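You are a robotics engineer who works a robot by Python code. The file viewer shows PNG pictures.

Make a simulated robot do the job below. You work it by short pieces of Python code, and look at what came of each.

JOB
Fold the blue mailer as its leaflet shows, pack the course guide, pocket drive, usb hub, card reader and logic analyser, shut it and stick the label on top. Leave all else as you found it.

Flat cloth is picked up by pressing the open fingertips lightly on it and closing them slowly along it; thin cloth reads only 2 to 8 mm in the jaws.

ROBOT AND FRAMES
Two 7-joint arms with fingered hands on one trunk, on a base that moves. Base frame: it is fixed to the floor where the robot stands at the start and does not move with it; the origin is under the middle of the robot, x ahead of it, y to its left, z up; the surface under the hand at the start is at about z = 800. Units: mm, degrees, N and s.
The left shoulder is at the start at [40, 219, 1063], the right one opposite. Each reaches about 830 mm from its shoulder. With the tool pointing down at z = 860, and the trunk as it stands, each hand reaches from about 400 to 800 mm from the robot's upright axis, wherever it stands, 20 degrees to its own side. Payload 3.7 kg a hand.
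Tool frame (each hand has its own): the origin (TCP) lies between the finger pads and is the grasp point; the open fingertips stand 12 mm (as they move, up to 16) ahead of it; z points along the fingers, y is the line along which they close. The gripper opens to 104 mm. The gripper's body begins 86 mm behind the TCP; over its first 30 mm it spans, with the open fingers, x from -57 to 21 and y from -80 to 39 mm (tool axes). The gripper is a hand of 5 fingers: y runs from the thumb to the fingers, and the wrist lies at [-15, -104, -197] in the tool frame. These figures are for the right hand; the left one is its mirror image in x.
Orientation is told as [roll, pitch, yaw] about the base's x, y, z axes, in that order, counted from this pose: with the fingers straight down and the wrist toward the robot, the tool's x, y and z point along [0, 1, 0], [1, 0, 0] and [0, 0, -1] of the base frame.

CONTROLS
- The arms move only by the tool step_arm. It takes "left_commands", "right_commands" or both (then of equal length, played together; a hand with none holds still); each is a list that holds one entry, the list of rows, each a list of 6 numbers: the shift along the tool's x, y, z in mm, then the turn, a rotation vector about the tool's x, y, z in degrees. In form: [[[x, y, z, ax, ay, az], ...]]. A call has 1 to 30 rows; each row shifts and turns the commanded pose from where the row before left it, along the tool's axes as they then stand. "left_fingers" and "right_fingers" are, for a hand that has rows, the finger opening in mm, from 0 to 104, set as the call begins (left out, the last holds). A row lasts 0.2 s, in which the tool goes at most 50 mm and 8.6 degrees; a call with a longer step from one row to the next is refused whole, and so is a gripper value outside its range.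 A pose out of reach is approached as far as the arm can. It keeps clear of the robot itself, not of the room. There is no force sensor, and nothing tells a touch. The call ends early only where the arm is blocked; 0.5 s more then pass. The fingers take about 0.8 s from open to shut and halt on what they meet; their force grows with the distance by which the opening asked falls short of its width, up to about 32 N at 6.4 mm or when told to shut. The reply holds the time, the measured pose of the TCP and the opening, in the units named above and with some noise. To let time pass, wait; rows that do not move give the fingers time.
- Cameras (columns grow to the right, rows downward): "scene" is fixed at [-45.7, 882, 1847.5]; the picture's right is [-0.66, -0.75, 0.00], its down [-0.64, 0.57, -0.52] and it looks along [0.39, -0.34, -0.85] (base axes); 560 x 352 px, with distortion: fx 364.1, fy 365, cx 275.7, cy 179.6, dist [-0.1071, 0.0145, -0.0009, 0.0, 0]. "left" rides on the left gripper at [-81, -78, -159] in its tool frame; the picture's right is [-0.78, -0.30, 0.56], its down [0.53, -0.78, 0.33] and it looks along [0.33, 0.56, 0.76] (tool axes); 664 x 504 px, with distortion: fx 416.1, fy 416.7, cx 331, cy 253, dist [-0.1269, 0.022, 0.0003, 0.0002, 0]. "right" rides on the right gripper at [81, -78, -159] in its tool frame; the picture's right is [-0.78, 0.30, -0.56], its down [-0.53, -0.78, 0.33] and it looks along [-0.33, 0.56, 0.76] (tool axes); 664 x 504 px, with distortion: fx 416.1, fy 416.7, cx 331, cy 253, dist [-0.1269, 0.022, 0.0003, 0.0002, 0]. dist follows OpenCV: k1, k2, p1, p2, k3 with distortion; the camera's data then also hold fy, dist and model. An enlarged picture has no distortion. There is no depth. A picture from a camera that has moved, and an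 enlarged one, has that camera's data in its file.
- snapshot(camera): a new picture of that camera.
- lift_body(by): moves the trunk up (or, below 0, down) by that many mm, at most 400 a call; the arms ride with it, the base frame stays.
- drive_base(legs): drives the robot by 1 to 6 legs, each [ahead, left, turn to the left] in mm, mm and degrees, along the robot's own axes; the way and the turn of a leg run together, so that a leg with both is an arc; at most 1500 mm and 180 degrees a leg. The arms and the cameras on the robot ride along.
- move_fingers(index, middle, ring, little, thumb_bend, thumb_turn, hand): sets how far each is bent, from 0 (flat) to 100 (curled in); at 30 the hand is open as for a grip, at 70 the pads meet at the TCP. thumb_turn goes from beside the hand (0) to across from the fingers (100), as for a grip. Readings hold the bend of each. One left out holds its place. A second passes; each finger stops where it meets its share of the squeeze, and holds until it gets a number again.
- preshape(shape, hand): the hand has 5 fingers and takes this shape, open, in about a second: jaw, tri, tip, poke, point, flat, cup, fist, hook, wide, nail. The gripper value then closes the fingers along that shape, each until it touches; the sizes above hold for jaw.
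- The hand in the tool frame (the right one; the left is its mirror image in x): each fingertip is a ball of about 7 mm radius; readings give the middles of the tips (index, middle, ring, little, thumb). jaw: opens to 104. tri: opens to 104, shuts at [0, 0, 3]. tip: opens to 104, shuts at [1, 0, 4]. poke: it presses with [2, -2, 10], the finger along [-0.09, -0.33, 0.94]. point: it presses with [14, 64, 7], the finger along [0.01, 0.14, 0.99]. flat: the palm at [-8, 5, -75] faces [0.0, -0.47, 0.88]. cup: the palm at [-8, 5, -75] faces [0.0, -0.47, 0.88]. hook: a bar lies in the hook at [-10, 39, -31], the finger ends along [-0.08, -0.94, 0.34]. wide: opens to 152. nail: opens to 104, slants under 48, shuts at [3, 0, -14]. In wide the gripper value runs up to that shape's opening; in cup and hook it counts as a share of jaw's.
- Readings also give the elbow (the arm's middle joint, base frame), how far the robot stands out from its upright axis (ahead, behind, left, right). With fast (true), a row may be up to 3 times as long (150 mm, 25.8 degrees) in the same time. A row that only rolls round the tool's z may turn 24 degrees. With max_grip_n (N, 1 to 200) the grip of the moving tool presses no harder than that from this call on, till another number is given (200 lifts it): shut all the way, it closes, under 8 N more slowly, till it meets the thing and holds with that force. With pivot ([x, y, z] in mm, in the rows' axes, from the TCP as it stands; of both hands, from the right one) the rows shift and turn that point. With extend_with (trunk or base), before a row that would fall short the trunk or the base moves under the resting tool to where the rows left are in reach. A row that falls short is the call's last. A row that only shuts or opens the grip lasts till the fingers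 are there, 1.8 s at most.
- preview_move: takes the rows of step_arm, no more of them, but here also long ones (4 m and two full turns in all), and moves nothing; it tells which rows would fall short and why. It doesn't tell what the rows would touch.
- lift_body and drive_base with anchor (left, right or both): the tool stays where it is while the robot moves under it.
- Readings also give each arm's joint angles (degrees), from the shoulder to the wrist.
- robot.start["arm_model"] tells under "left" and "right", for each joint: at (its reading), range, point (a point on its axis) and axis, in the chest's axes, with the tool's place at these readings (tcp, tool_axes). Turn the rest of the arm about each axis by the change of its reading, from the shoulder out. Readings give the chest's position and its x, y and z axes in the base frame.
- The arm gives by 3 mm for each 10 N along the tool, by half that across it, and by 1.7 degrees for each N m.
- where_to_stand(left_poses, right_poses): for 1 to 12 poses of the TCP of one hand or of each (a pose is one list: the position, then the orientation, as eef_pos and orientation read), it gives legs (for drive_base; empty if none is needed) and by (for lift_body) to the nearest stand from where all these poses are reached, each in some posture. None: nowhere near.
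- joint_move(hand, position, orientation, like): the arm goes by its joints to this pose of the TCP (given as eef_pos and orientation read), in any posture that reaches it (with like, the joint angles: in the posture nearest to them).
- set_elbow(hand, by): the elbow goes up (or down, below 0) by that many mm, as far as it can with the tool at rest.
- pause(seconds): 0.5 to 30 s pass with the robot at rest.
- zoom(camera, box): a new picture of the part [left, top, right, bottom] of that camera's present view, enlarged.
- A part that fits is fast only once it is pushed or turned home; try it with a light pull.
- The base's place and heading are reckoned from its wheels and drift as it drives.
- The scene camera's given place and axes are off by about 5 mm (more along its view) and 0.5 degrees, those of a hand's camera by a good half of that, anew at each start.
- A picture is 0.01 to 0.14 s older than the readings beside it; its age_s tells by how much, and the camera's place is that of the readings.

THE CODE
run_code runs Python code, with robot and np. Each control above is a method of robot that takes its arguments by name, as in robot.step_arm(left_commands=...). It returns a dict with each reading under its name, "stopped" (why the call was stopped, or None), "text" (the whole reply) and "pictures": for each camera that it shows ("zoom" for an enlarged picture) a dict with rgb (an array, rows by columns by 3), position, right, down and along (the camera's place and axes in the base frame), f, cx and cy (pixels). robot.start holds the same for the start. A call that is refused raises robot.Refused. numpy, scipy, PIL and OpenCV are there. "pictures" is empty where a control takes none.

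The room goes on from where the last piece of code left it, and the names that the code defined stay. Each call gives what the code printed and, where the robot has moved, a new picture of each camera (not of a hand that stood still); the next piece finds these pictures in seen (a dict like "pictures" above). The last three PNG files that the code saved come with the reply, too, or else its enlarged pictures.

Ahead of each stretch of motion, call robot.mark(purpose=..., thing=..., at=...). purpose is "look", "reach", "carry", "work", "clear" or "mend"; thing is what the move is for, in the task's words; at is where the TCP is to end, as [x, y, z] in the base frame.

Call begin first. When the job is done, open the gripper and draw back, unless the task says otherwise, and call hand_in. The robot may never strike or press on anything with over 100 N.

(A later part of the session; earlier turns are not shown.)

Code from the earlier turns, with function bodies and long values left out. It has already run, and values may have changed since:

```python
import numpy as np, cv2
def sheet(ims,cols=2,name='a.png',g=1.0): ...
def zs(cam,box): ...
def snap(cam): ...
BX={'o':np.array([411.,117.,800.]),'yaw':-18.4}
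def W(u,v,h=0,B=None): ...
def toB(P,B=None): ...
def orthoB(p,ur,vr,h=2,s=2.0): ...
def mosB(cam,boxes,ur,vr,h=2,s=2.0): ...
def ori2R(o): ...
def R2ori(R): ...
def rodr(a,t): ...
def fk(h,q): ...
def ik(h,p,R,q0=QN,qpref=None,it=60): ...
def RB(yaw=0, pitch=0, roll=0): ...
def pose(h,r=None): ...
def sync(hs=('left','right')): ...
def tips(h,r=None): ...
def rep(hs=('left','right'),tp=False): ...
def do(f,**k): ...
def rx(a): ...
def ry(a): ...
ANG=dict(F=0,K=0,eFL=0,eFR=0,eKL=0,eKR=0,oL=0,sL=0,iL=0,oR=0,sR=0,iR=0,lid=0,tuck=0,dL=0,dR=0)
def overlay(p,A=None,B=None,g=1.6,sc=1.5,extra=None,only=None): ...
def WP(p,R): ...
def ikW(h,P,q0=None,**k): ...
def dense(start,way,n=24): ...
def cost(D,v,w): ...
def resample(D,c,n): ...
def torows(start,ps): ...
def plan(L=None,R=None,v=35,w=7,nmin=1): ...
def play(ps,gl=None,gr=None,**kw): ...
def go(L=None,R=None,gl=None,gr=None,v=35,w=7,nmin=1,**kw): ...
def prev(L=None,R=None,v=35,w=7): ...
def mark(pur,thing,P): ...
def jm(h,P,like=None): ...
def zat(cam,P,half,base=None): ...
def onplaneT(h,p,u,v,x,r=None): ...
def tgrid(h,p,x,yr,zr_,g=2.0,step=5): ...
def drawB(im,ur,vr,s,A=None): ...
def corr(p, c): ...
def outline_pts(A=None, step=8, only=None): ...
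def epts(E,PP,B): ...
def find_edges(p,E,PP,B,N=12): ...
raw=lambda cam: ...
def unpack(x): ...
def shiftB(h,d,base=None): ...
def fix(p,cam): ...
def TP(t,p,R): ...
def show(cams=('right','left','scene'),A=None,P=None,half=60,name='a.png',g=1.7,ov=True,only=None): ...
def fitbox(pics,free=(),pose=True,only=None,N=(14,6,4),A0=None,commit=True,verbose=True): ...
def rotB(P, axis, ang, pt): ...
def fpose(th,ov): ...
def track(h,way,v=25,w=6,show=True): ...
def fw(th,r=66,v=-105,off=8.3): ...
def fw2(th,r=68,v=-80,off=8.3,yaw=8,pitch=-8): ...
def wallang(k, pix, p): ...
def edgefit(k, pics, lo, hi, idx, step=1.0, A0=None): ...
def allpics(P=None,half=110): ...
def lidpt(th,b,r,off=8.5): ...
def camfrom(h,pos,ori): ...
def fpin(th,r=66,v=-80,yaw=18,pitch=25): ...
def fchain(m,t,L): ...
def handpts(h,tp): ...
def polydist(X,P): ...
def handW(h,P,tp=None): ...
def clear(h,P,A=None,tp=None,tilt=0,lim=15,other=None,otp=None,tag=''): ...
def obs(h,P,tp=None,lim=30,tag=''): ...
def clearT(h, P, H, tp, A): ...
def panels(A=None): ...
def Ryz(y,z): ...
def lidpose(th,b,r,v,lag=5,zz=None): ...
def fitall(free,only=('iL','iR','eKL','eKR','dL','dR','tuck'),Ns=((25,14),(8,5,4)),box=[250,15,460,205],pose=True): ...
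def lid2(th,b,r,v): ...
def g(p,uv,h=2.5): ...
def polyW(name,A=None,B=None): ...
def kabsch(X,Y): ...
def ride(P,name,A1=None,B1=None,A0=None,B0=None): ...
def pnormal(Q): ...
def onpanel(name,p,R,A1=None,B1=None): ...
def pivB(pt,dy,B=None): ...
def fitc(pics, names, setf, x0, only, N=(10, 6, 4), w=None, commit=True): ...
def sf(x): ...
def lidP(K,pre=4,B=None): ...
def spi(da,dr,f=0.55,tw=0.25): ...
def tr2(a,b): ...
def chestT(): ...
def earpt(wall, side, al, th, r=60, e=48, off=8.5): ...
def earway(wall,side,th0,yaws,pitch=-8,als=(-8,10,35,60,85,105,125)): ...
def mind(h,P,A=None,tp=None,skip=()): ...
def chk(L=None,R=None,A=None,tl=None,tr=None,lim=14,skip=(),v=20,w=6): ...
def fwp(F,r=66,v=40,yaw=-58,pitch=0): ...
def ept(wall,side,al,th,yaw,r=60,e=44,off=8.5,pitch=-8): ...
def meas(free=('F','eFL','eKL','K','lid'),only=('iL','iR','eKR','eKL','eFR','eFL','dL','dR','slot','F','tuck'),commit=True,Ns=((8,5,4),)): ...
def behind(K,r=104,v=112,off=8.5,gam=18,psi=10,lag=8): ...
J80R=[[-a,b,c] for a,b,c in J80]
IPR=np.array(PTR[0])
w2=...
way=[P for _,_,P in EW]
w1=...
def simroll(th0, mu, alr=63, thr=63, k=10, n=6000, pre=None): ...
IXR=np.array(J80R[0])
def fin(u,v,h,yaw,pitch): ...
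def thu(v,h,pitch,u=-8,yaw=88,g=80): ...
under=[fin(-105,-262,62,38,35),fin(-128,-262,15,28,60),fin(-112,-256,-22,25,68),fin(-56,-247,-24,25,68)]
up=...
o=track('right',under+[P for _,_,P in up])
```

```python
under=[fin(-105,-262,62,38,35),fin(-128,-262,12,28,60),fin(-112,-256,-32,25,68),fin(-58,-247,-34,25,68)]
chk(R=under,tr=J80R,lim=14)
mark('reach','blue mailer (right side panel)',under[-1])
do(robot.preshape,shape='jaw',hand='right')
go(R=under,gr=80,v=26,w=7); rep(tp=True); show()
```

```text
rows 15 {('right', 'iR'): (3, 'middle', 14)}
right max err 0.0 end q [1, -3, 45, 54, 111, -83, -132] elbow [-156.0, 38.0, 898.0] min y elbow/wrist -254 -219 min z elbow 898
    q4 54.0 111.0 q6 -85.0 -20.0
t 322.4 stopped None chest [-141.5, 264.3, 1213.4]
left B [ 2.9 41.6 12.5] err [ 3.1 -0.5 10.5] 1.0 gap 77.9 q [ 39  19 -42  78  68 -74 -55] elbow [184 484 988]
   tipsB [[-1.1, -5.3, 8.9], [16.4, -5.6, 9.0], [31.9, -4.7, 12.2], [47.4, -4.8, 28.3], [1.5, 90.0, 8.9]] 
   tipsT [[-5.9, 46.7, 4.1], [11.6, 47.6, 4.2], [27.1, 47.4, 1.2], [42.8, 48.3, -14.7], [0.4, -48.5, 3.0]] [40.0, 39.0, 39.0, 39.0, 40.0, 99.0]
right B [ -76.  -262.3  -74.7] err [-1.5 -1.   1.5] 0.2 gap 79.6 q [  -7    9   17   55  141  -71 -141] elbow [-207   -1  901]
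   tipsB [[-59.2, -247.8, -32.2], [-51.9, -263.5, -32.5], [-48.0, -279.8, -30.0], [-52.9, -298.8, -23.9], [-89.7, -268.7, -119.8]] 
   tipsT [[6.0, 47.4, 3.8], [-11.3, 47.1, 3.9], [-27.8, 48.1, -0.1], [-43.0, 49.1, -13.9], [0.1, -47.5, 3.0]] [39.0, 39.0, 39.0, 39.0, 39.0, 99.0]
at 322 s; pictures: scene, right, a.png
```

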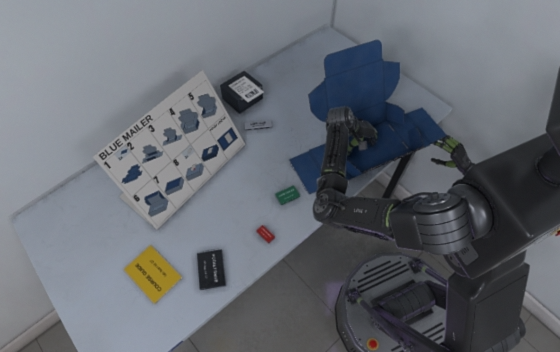

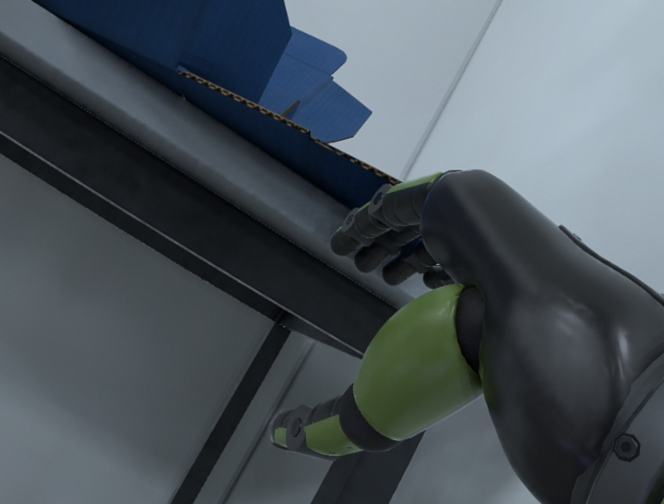

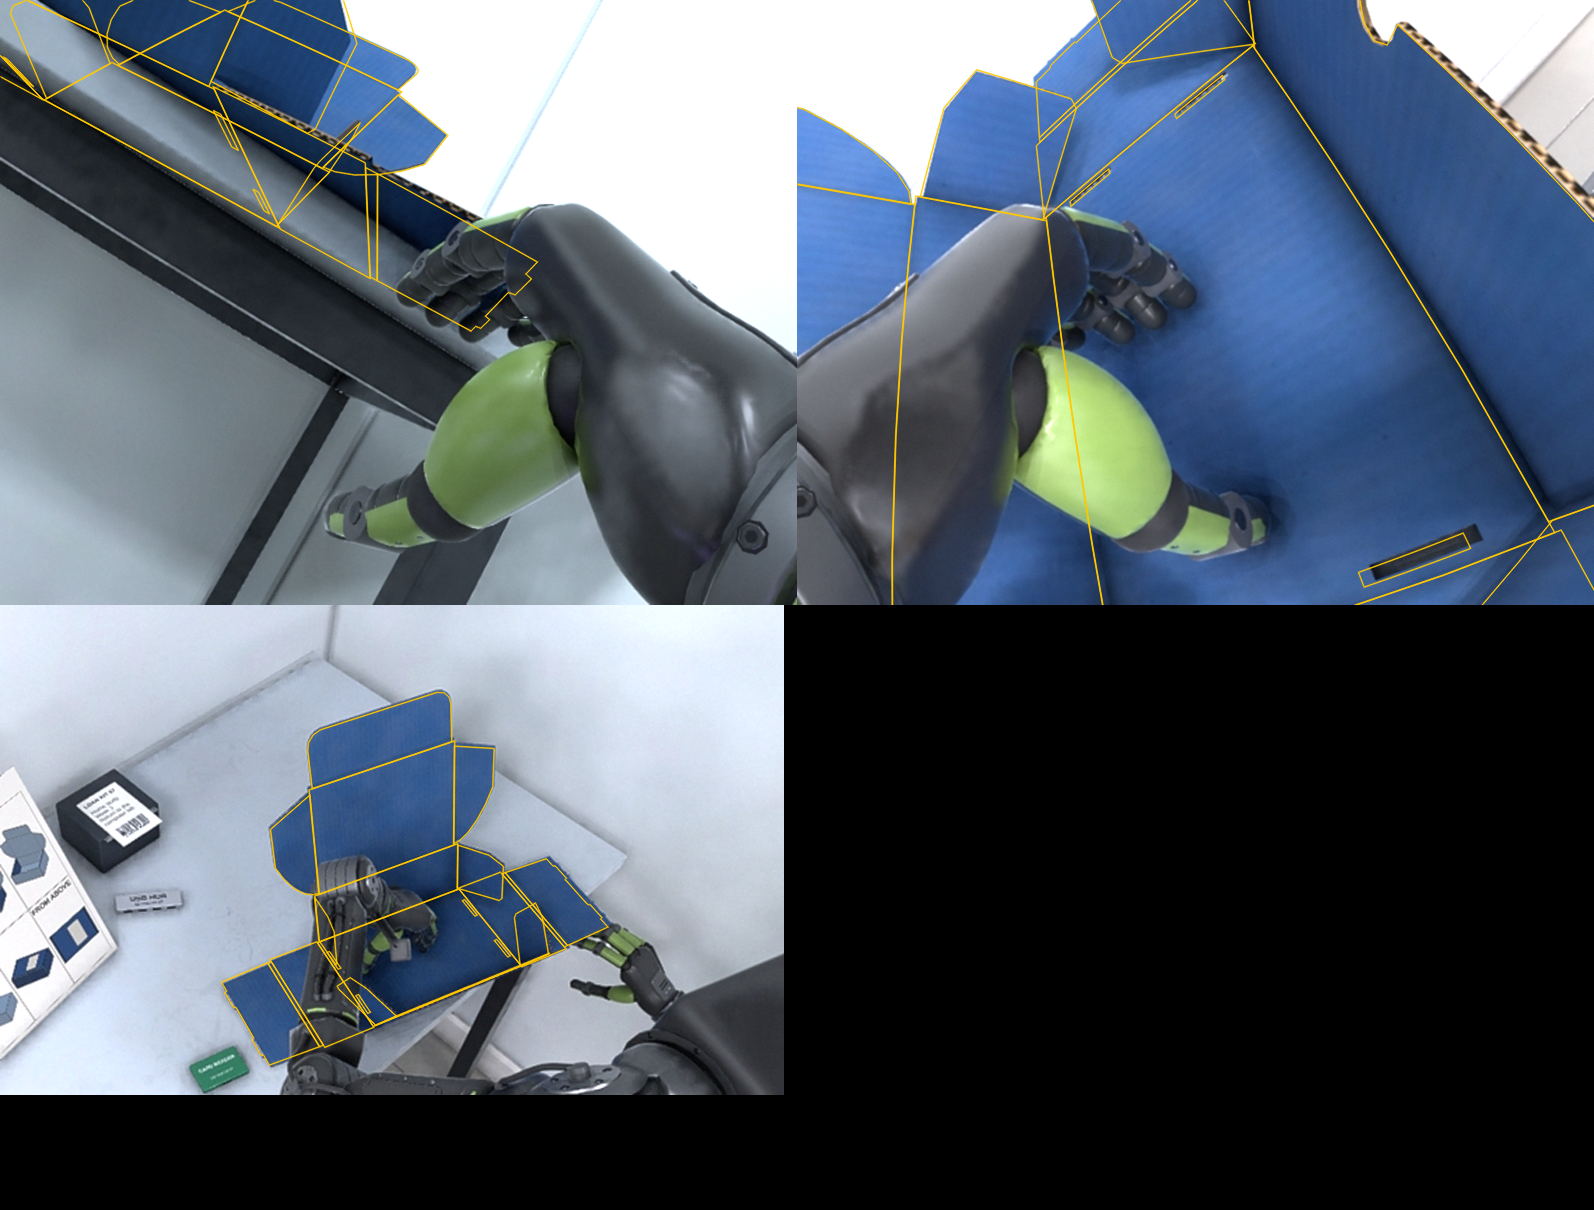

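```python
way=[fin(-54,-247,-10,25,68),fin(-52,-245,30,27,67),fin(-50,-229,68,36,64),fin(-46,-205,96,52,61),fin(-34,-176,116,72,58)]
mark('work','blue mailer (right side wall up)',way[-1])
go(R=way,v=18,w=6); rep(tp=True)
ANG.update(oR=58,sR=7,iR=7)
show()
```

```text
t 325.9 stopped None chest [-141.5, 262.9, 1213.1]
left B [ 3.2 41.8 12.6] err [ 3.4 -0.3 10.6] 0.9 gap 79.0 q [ 39  19 -42  78  68 -75 -55] elbow [184 484 988]
   tipsB [[-0.9, -5.1, 9.0], [16.6, -5.4, 9.1], [32.1, -4.6, 12.3], [47.6, -4.7, 28.3], [1.3, 88.9, 8.4]] 
   tipsT [[-5.9, 46.7, 4.1], [11.6, 47.6, 4.2], [27.1, 47.4, 1.2], [42.8, 48.3, -14.7], [-0.2, -47.2, 3.6]] [40.0, 39.0, 39.0, 39.0, 39.0, 99.0]
right B [ -37.2 -204.6   80. ] err [-0.3 -0.1  1.9] 0.4 gap 79.3 q [  11   34   -9   73  132  -76 -100] elbow [-159 -141  959]
   tipsB [[-34.2, -175.8, 118.3], [-17.8, -181.3, 117.9], [-3.1, -189.2, 121.0], [7.8, -204.5, 129.2], [-44.2, -226.2, 38.1]] 
   tipsT [[5.9, 47.5, 3.7], [-11.3, 47.1, 3.9], [-27.8, 48.1, -0.1], [-43.0, 49.1, -13.9], [0.1, -47.5, 3.0]] [39.0, 39.0, 39.0, 39.0, 39.0, 99.0]
at 326 s; pictures: scene, right, a.png
```

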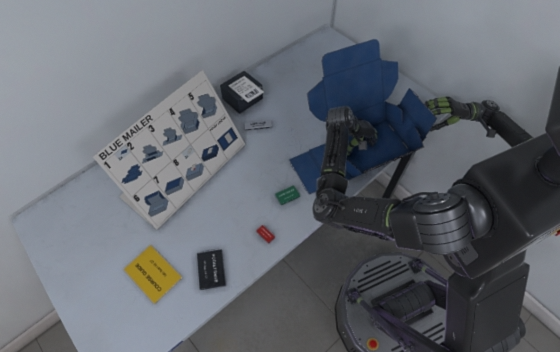

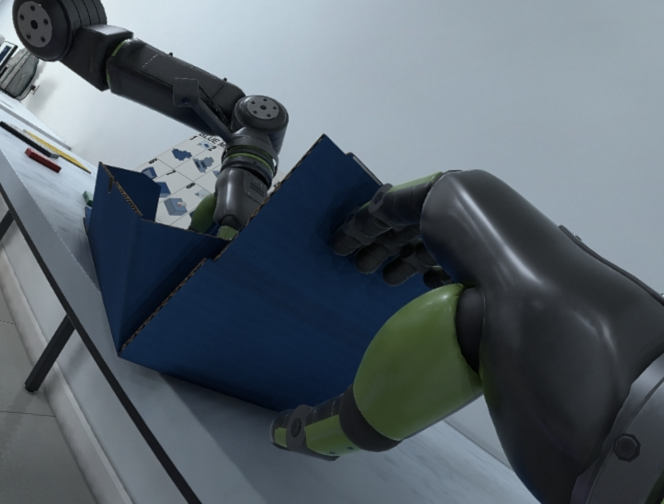

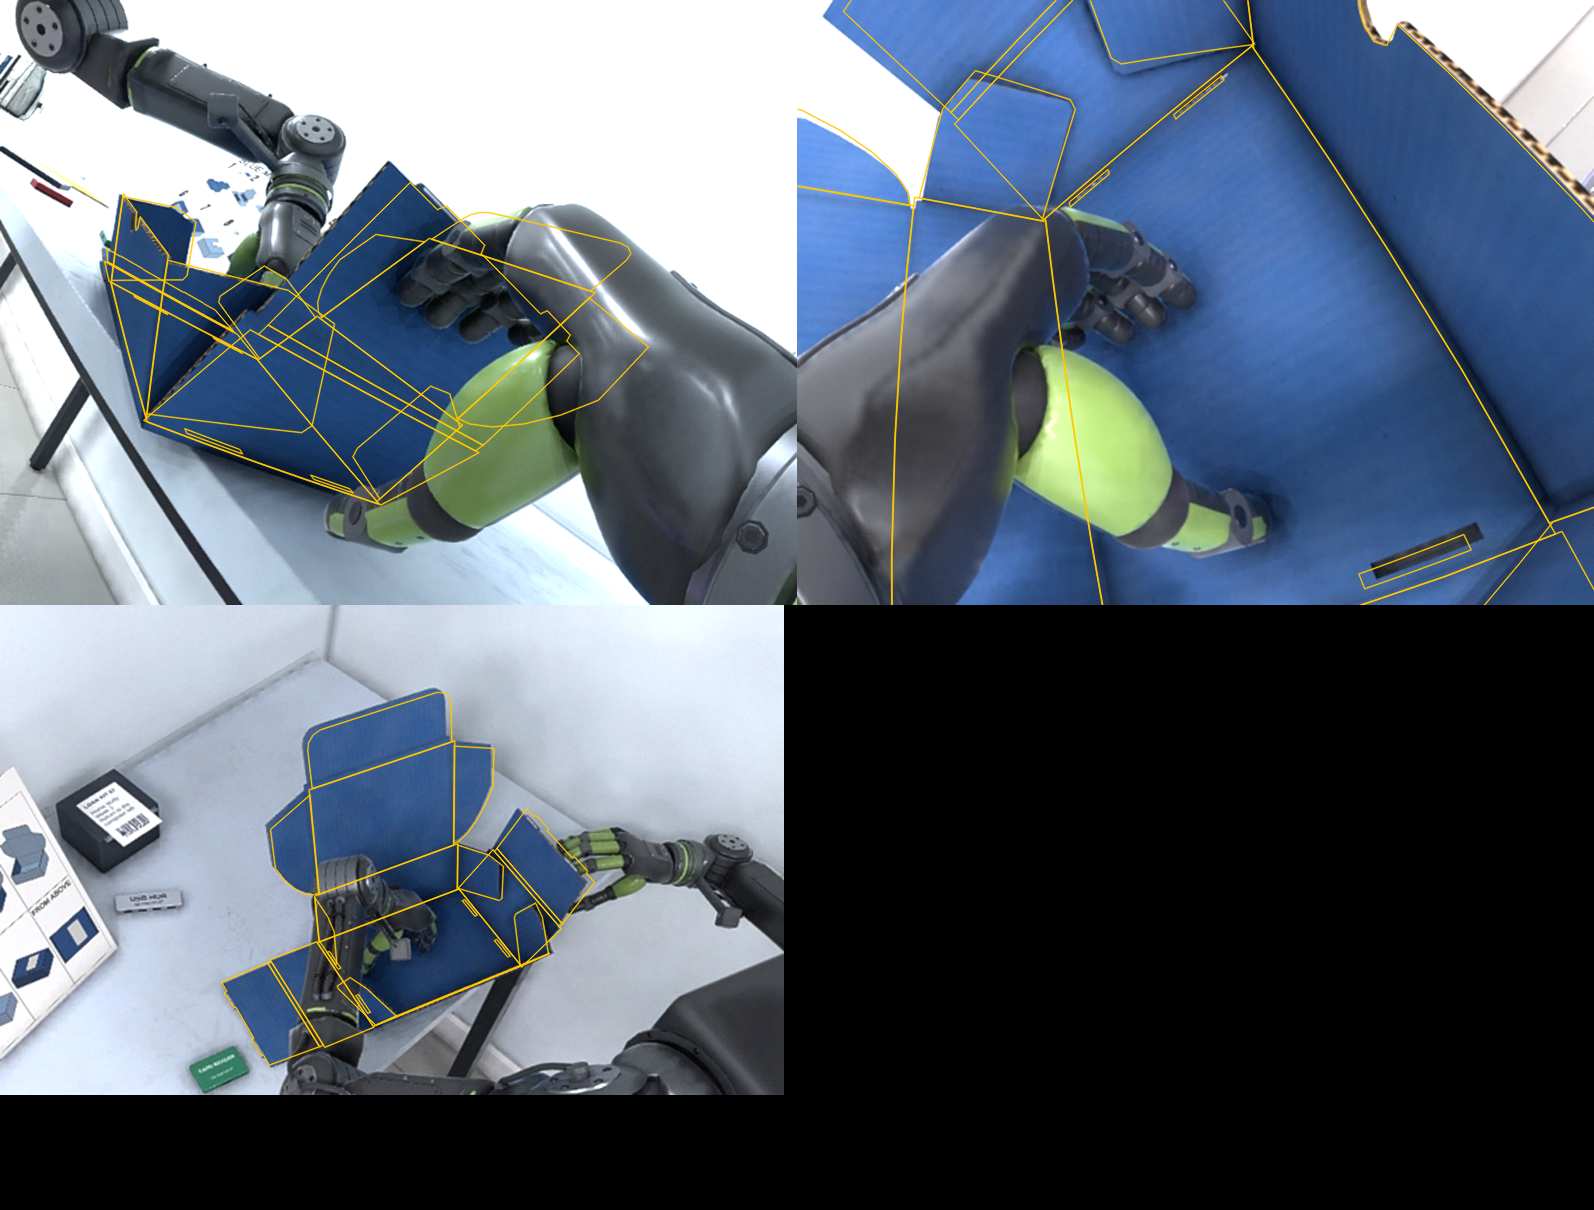

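```python
def fitroll(side='R',ears=True,only=None,N=(14,8,5),wp=0.3,pics=None):
    pics=pics or [snap('left'),snap('right'),zs('scene',[250,15,460,205])]
    o,s,i,ef,ek='o'+side,'s'+side,'i'+side,'eF'+side,'eK'+side; A0=dict(ANG)
    def sf(x): return {'o':np.array([x[0],x[1],801.7]),'yaw':x[2]},{**A0,o:x[3],s:x[4]/2,i:x[4]/2,'F':x[5],'K':x[6],ef:x[7],ek:x[8]}
    x0=[BX['o'][0],BX['o'][1],BX['yaw'],ANG[o],ANG[s]+ANG[i],ANG['F'],ANG['K'],ANG[ef],ANG[ek]]
    fitc(pics,['x','y','yaw',o,'beta','F','K',ef,ek],sf,x0,only or ['iL','iR','oR','oL','eKR','eKL','eFR','eFL','dL','dR','slot','F','tuck'],N=N,w=[wp,wp,wp]+[.05]*6)
    return pics
ANG.update(oR=65,sR=4,iR=4); fitroll()
way=[fin(-18,-140,126,86,56),fin(-14,-106,128,88,53),thu(-135,55,50)]
mark('work','blue mailer (right side wall up)',way[-1])
go(R=way,v=12,w=5); rep(tp=True)
ANG.update(oR=88,sR=27,iR=27,eFR=92,eKR=92); fitroll(N=(20,12,6)); show()
```

```text
[30, 32, 130] rms 1.42 {'x': 317.0, 'y': 117.9, 'yaw': -17.1, 'oR': 66.4, 'beta': 14.5, 'F': 66.0, 'K': 63.2, 'eFR': 72.5, 'eKR': 80.0}
t 328.2 stopped None chest [-141.1, 263.1, 1214.1]
left B [ 4.  44.7 12.8] err [ 3.2 -0.1 10.8] 1.0 gap 78.9 q [ 39  19 -42  78  68 -74 -55] elbow [184 484 988]
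   tipsB [[-0.3, -2.2, 9.2], [17.2, -2.5, 9.3], [32.7, -1.8, 12.5], [48.2, -2.0, 28.5], [2.2, 91.8, 8.6]] 
   tipsT [[-5.9, 46.7, 4.1], [11.6, 47.6, 4.2], [27.1, 47.4, 1.2], [42.8, 48.3, -14.7], [-0.2, -47.2, 3.6]] [40.0, 39.0, 39.0, 39.0, 39.0, 99.0]
right B [  -8.6 -105.7   95. ] err [-1.6  1.3  1.5] 0.2 gap 80.0 q [ 29  27 -24  67 122 -80 -92] elbow [ -65 -135  974]
   tipsB [[-13.3, -72.1, 128.4], [3.8, -73.0, 128.7], [20.2, -76.1, 132.0], [35.0, -86.6, 141.7], [-9.7, -133.8, 56.6]] 
   tipsT [[5.9, 47.1, 4.3], [-11.3, 47.1, 3.9], [-27.8, 48.1, -0.1], [-43.0, 49.1, -13.9], [0.1, -47.5, 3.0]] [39.0, 40.0, 39.0, 39.0, 39.0, 99.0]
[22, 44, 129] rms 1.57 {'x': 317.7, 'y': 118.6, 'yaw': -16.9, 'oR': 98.4, 'beta': 40.5, 'F': 64.4, 'K': 63.3, 'eFR': 119.6, 'eKR': 117.6}
at 328 s; pictures: scene, right, a.png
```

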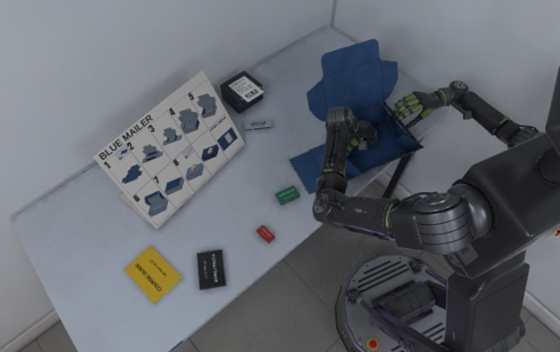

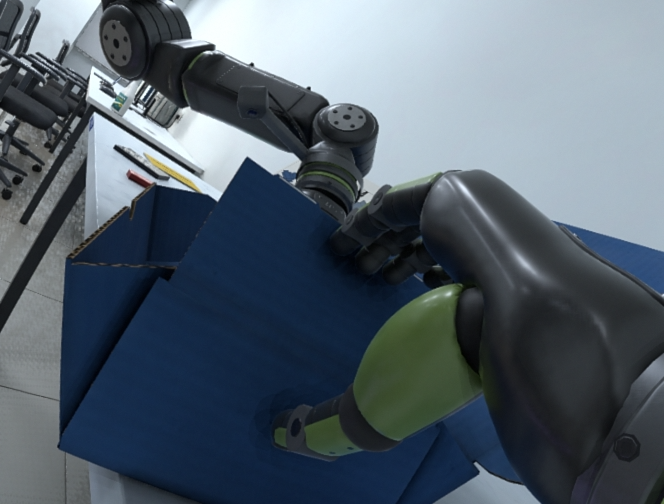

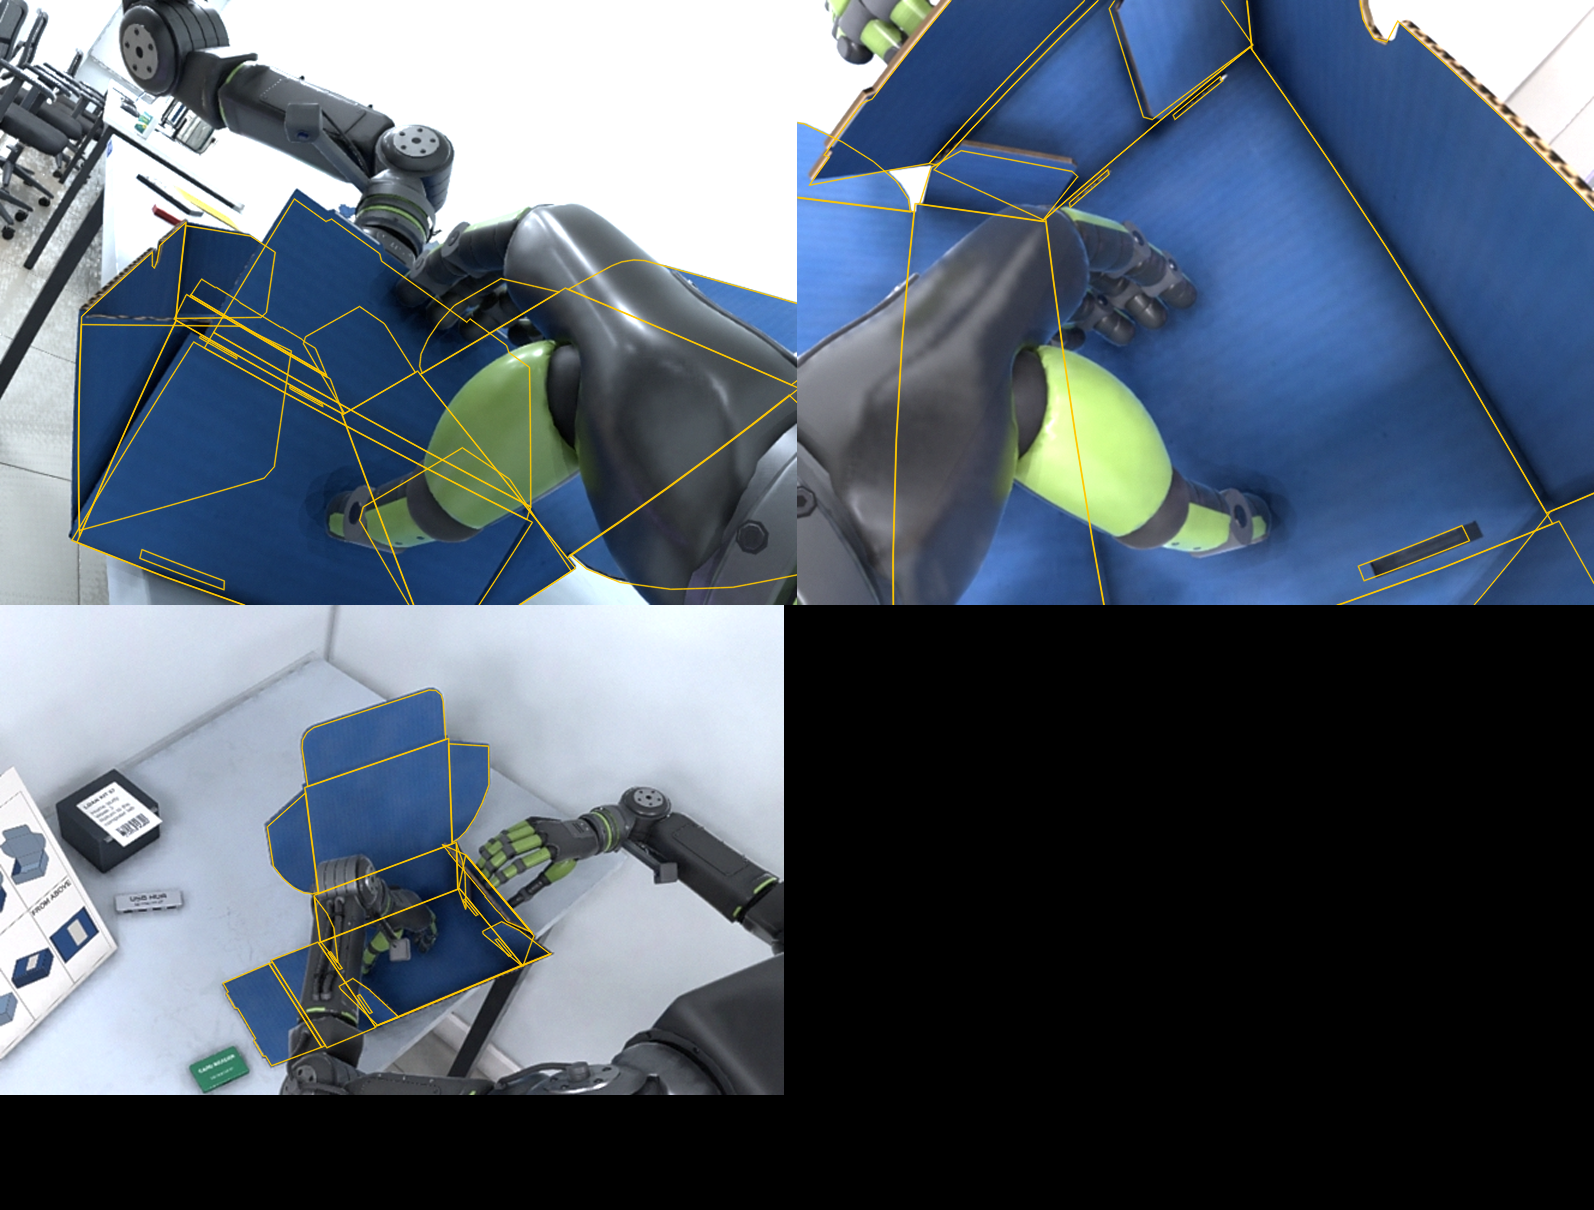

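```python
way=[thu(-135,54,44),thu(-135.5,50,39)]
mark('work','blue mailer (roll the right inner wall)',way[-1])
go(R=way,v=7,w=3); rep(tp=True)
ANG.update(oR=94,sR=32,iR=32); fitroll(N=(20,12,6)); 
pl=zs('left',[0,0,400,304]); pr=zs('right',[20,130,350,380])
sheet([overlay(pl,g=2.0,sc=1.2,only=['none']),overlay(pr,g=2.4,sc=1.2,only=['none']),overlay(pl,g=2.0,sc=1.2),overlay(pr,g=2.4,sc=1.2,only=['oR','sR','iR','eFR','F'])],2,'a.png')
```

```text
t 329.5 stopped None chest [-141.2, 263.3, 1214.1]
left B [ 3.6 43.9 12.8] err [ 3.1 -0.  10.8] 0.9 gap 79.6 q [ 39  19 -42  78  68 -75 -55] elbow [186 483 988]
   tipsB [[-0.9, -3.0, 9.1], [16.7, -3.4, 9.2], [32.1, -2.7, 12.4], [47.7, -3.0, 28.5], [2.1, 91.0, 8.7]] 
   tipsT [[-5.9, 46.7, 4.1], [11.6, 47.6, 4.2], [27.1, 47.4, 1.2], [42.8, 48.3, -14.7], [-0.2, -47.2, 3.6]] [40.0, 39.0, 39.0, 39.0, 39.0, 99.0]
right B [ -8.9 -98.8  85.1] err [-2.1  1.9  2.6] 0.4 gap 82.0 q [ 32  29 -29  72 113 -75 -85] elbow [ -63 -146  982]
   tipsB [[-13.7, -59.4, 111.4], [2.6, -57.9, 113.3], [19.9, -62.4, 115.7], [34.8, -70.8, 127.1], [-9.9, -133.8, 52.8]] 
   tipsT [[5.9, 47.1, 4.3], [-10.4, 49.8, 4.2], [-27.8, 48.1, -0.1], [-43.0, 49.1, -13.9], [0.1, -47.5, 3.0]] [39.0, 37.0, 39.0, 39.0, 39.0, 99.0]
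[26, 43, 150] rms 1.88 {'x': 317.0, 'y': 118.2, 'yaw': -16.9, 'oR': 93.0, 'beta': 68.6, 'F': 65.7, 'K': 64.7, 'eFR': 108.9, 'eKR': 118.0}
at 330 s; pictures: scene, right, a.png
```

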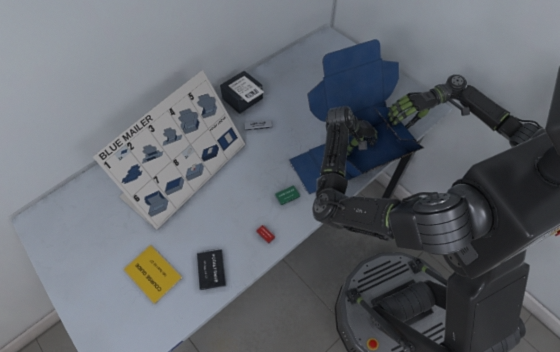

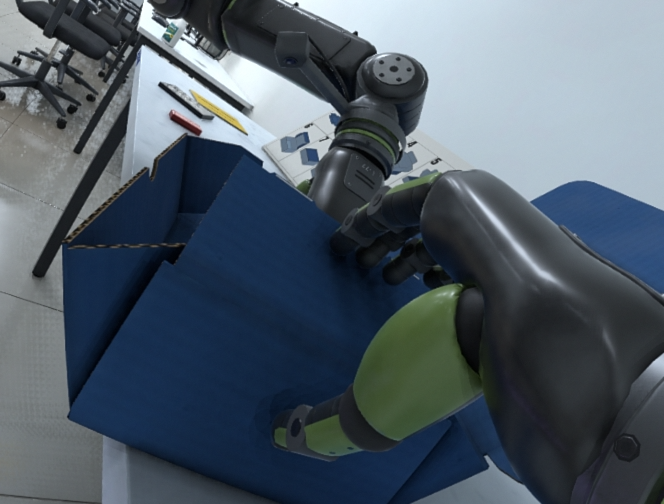

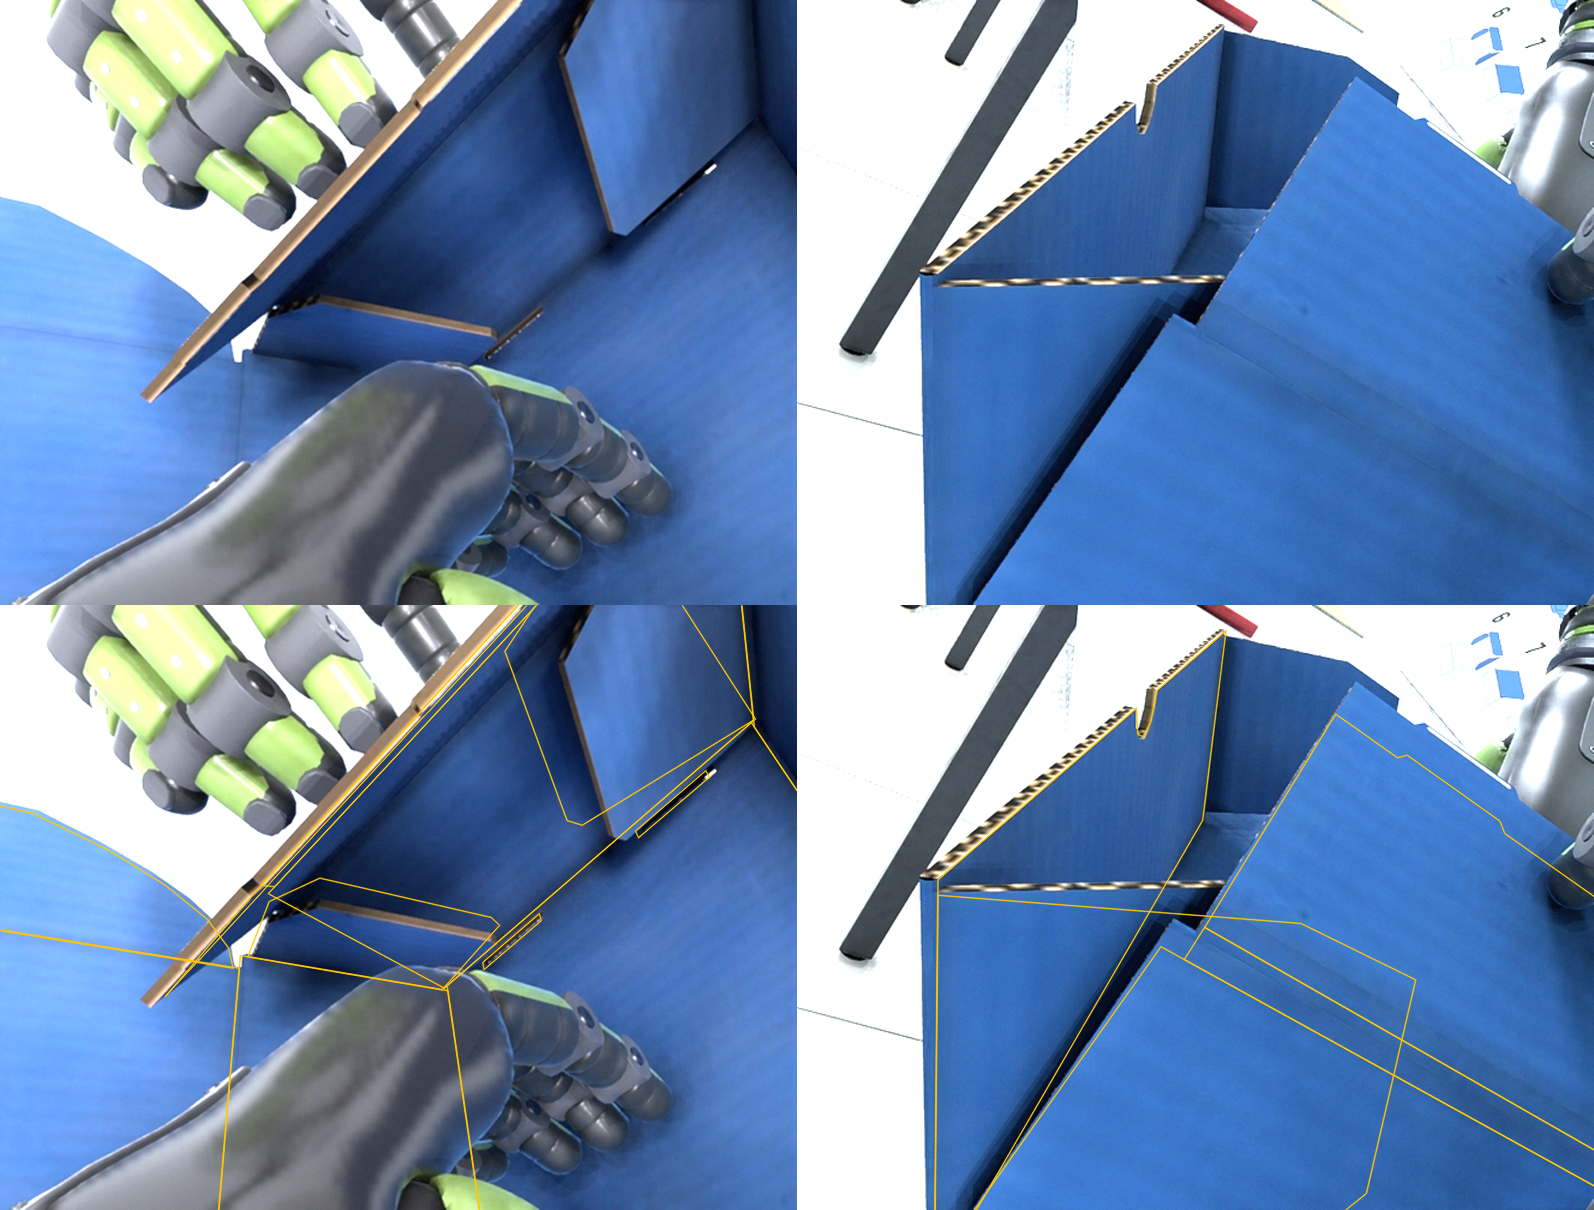

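```python
def rollpics(name='a.png',lbox=[0,0,400,304],rbox=[0,110,380,398],ov=True):
    pl=zs('left',lbox); pr=zs('right',rbox); ims=[overlay(pl,g=2.0,sc=1.2,only=['none']),overlay(pr,g=2.4,sc=1.2,only=['none'])]
    if ov: ims+=[overlay(pl,g=2.0,sc=1.2),overlay(pr,g=2.4,sc=1.2,only=['oR','sR','iR','eFR','F'])]
    sheet(ims,2,name)
way=[thu(-136.5,42,36),thu(-138,35,33)]
go(R=way,v=6,w=3); rep(tp=True)
ANG.update(oR=95,sR=44,iR=44,eFR=125,eKR=125); fitroll(N=(25,14,6)); rollpics()
```

```text
t 330.8 stopped None chest [-142.4, 264.8, 1213.4]
left B [ 4.4 44.4 12.7] err [ 3.3 -0.1 10.7] 0.8 gap 78.8 q [ 39  19 -42  78  68 -74 -55] elbow [186 481 990]
   tipsB [[0.0, -2.5, 8.9], [17.5, -2.8, 9.0], [33.0, -2.1, 12.2], [48.5, -2.4, 28.3], [2.8, 91.6, 8.7]] 
   tipsT [[-5.9, 46.7, 4.1], [11.6, 47.6, 4.2], [27.1, 47.4, 1.2], [42.8, 48.3, -14.7], [-0.2, -47.2, 3.6]] [40.0, 39.0, 39.0, 39.0, 39.0, 99.0]
right B [ -6.7 -97.1  72.4] err [-0.1  2.9  8.8] 1.4 gap 81.3 q [ 32  29 -31  74 109 -73 -83] elbow [ -64 -146  989]
   tipsB [[-11.1, -53.6, 96.6], [5.6, -53.6, 98.5], [22.4, -58.5, 99.8], [37.2, -66.0, 111.9], [-8.1, -134.6, 43.2]] 
   tipsT [[5.9, 49.4, 4.4], [-10.8, 51.0, 3.3], [-27.8, 48.1, -0.1], [-43.0, 49.1, -13.9], [0.1, -47.5, 3.0]] [38.0, 36.0, 39.0, 39.0, 39.0, 99.0]
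[30, 55, 116] rms 1.93 {'x': 317.3, 'y': 119.4, 'yaw': -17.3, 'oR': 89.0, 'beta': 87.9, 'F': 66.0, 'K': 67.6, 'eFR': 131.3, 'eKR': 124.9}
at 331 s; pictures: scene, right, a.png
```

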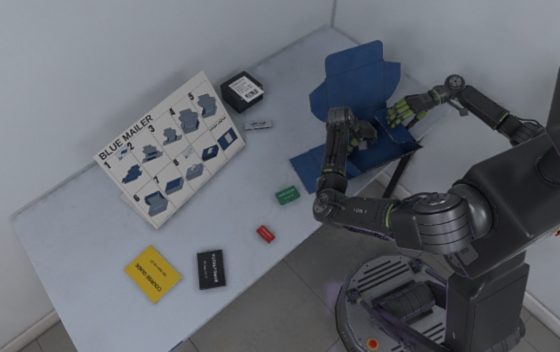

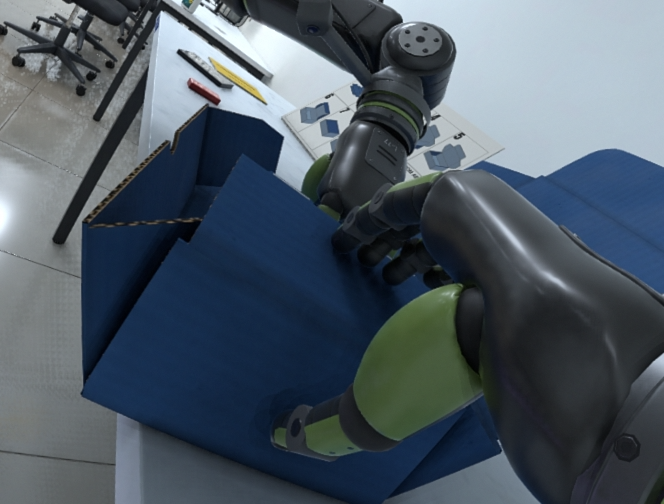

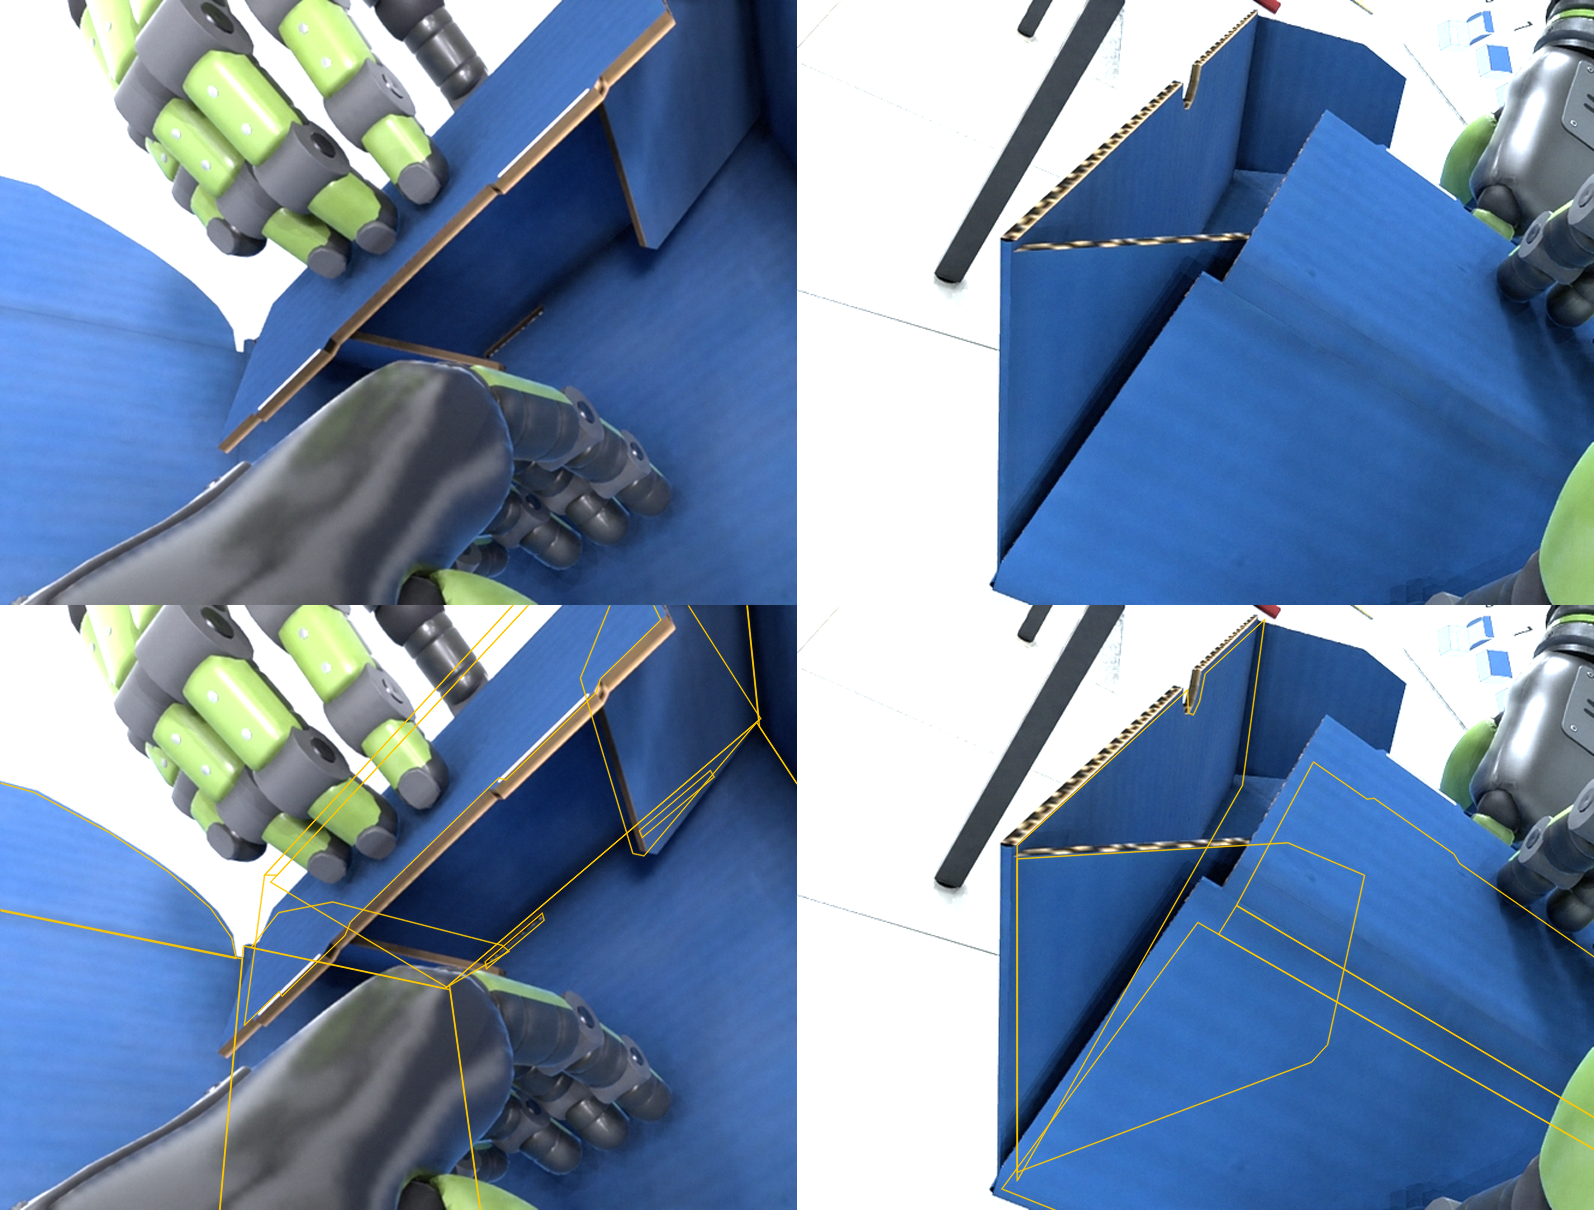

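```python
def fmid(v,h,pitch,u=3,yaw=88,tp=None): return TP(np.array((tp or J80R)[1]),(u,v,h),RB(yaw,pitch))
way=[fmid(-60,103,33),fmid(-74,111,35)]
mark('work','blue mailer (right inner wall, ease off)',way[-1])
go(R=way,v=6,w=3); rep(('right',),tp=True)
ANG.update(oR=87,sR=38,iR=38,eFR=105,eKR=105); fitroll(N=(30,18,8,5)); rollpics()
```

```text
t 332.5 stopped None chest [-141.4, 262.6, 1213.7]
right B [ -11.1 -114.1   88.2] err [-1.7  0.3  0.9] 0.4 gap 79.5 q [ 31  32 -29  77 110 -74 -81] elbow [ -74 -156  990]
   tipsB [[-15.3, -73.8, 111.7], [1.2, -76.3, 110.5], [18.2, -75.9, 116.0], [33.0, -83.6, 127.9], [-12.6, -151.2, 58.5]] 
   tipsT [[5.8, 46.3, 3.7], [-10.8, 44.1, 3.7], [-27.8, 48.1, -0.1], [-43.0, 49.1, -13.9], [0.1, -47.5, 3.0]] [39.0, 41.0, 39.0, 39.0, 39.0, 99.0]
[24, 40, 122] rms 1.48 {'x': 316.6, 'y': 117.7, 'yaw': -16.8, 'oR': 98.5, 'beta': 57.4, 'F': 66.7, 'K': 63.9, 'eFR': 103.1, 'eKR': 106.8}
at 333 s; pictures: scene, right, a.png
```

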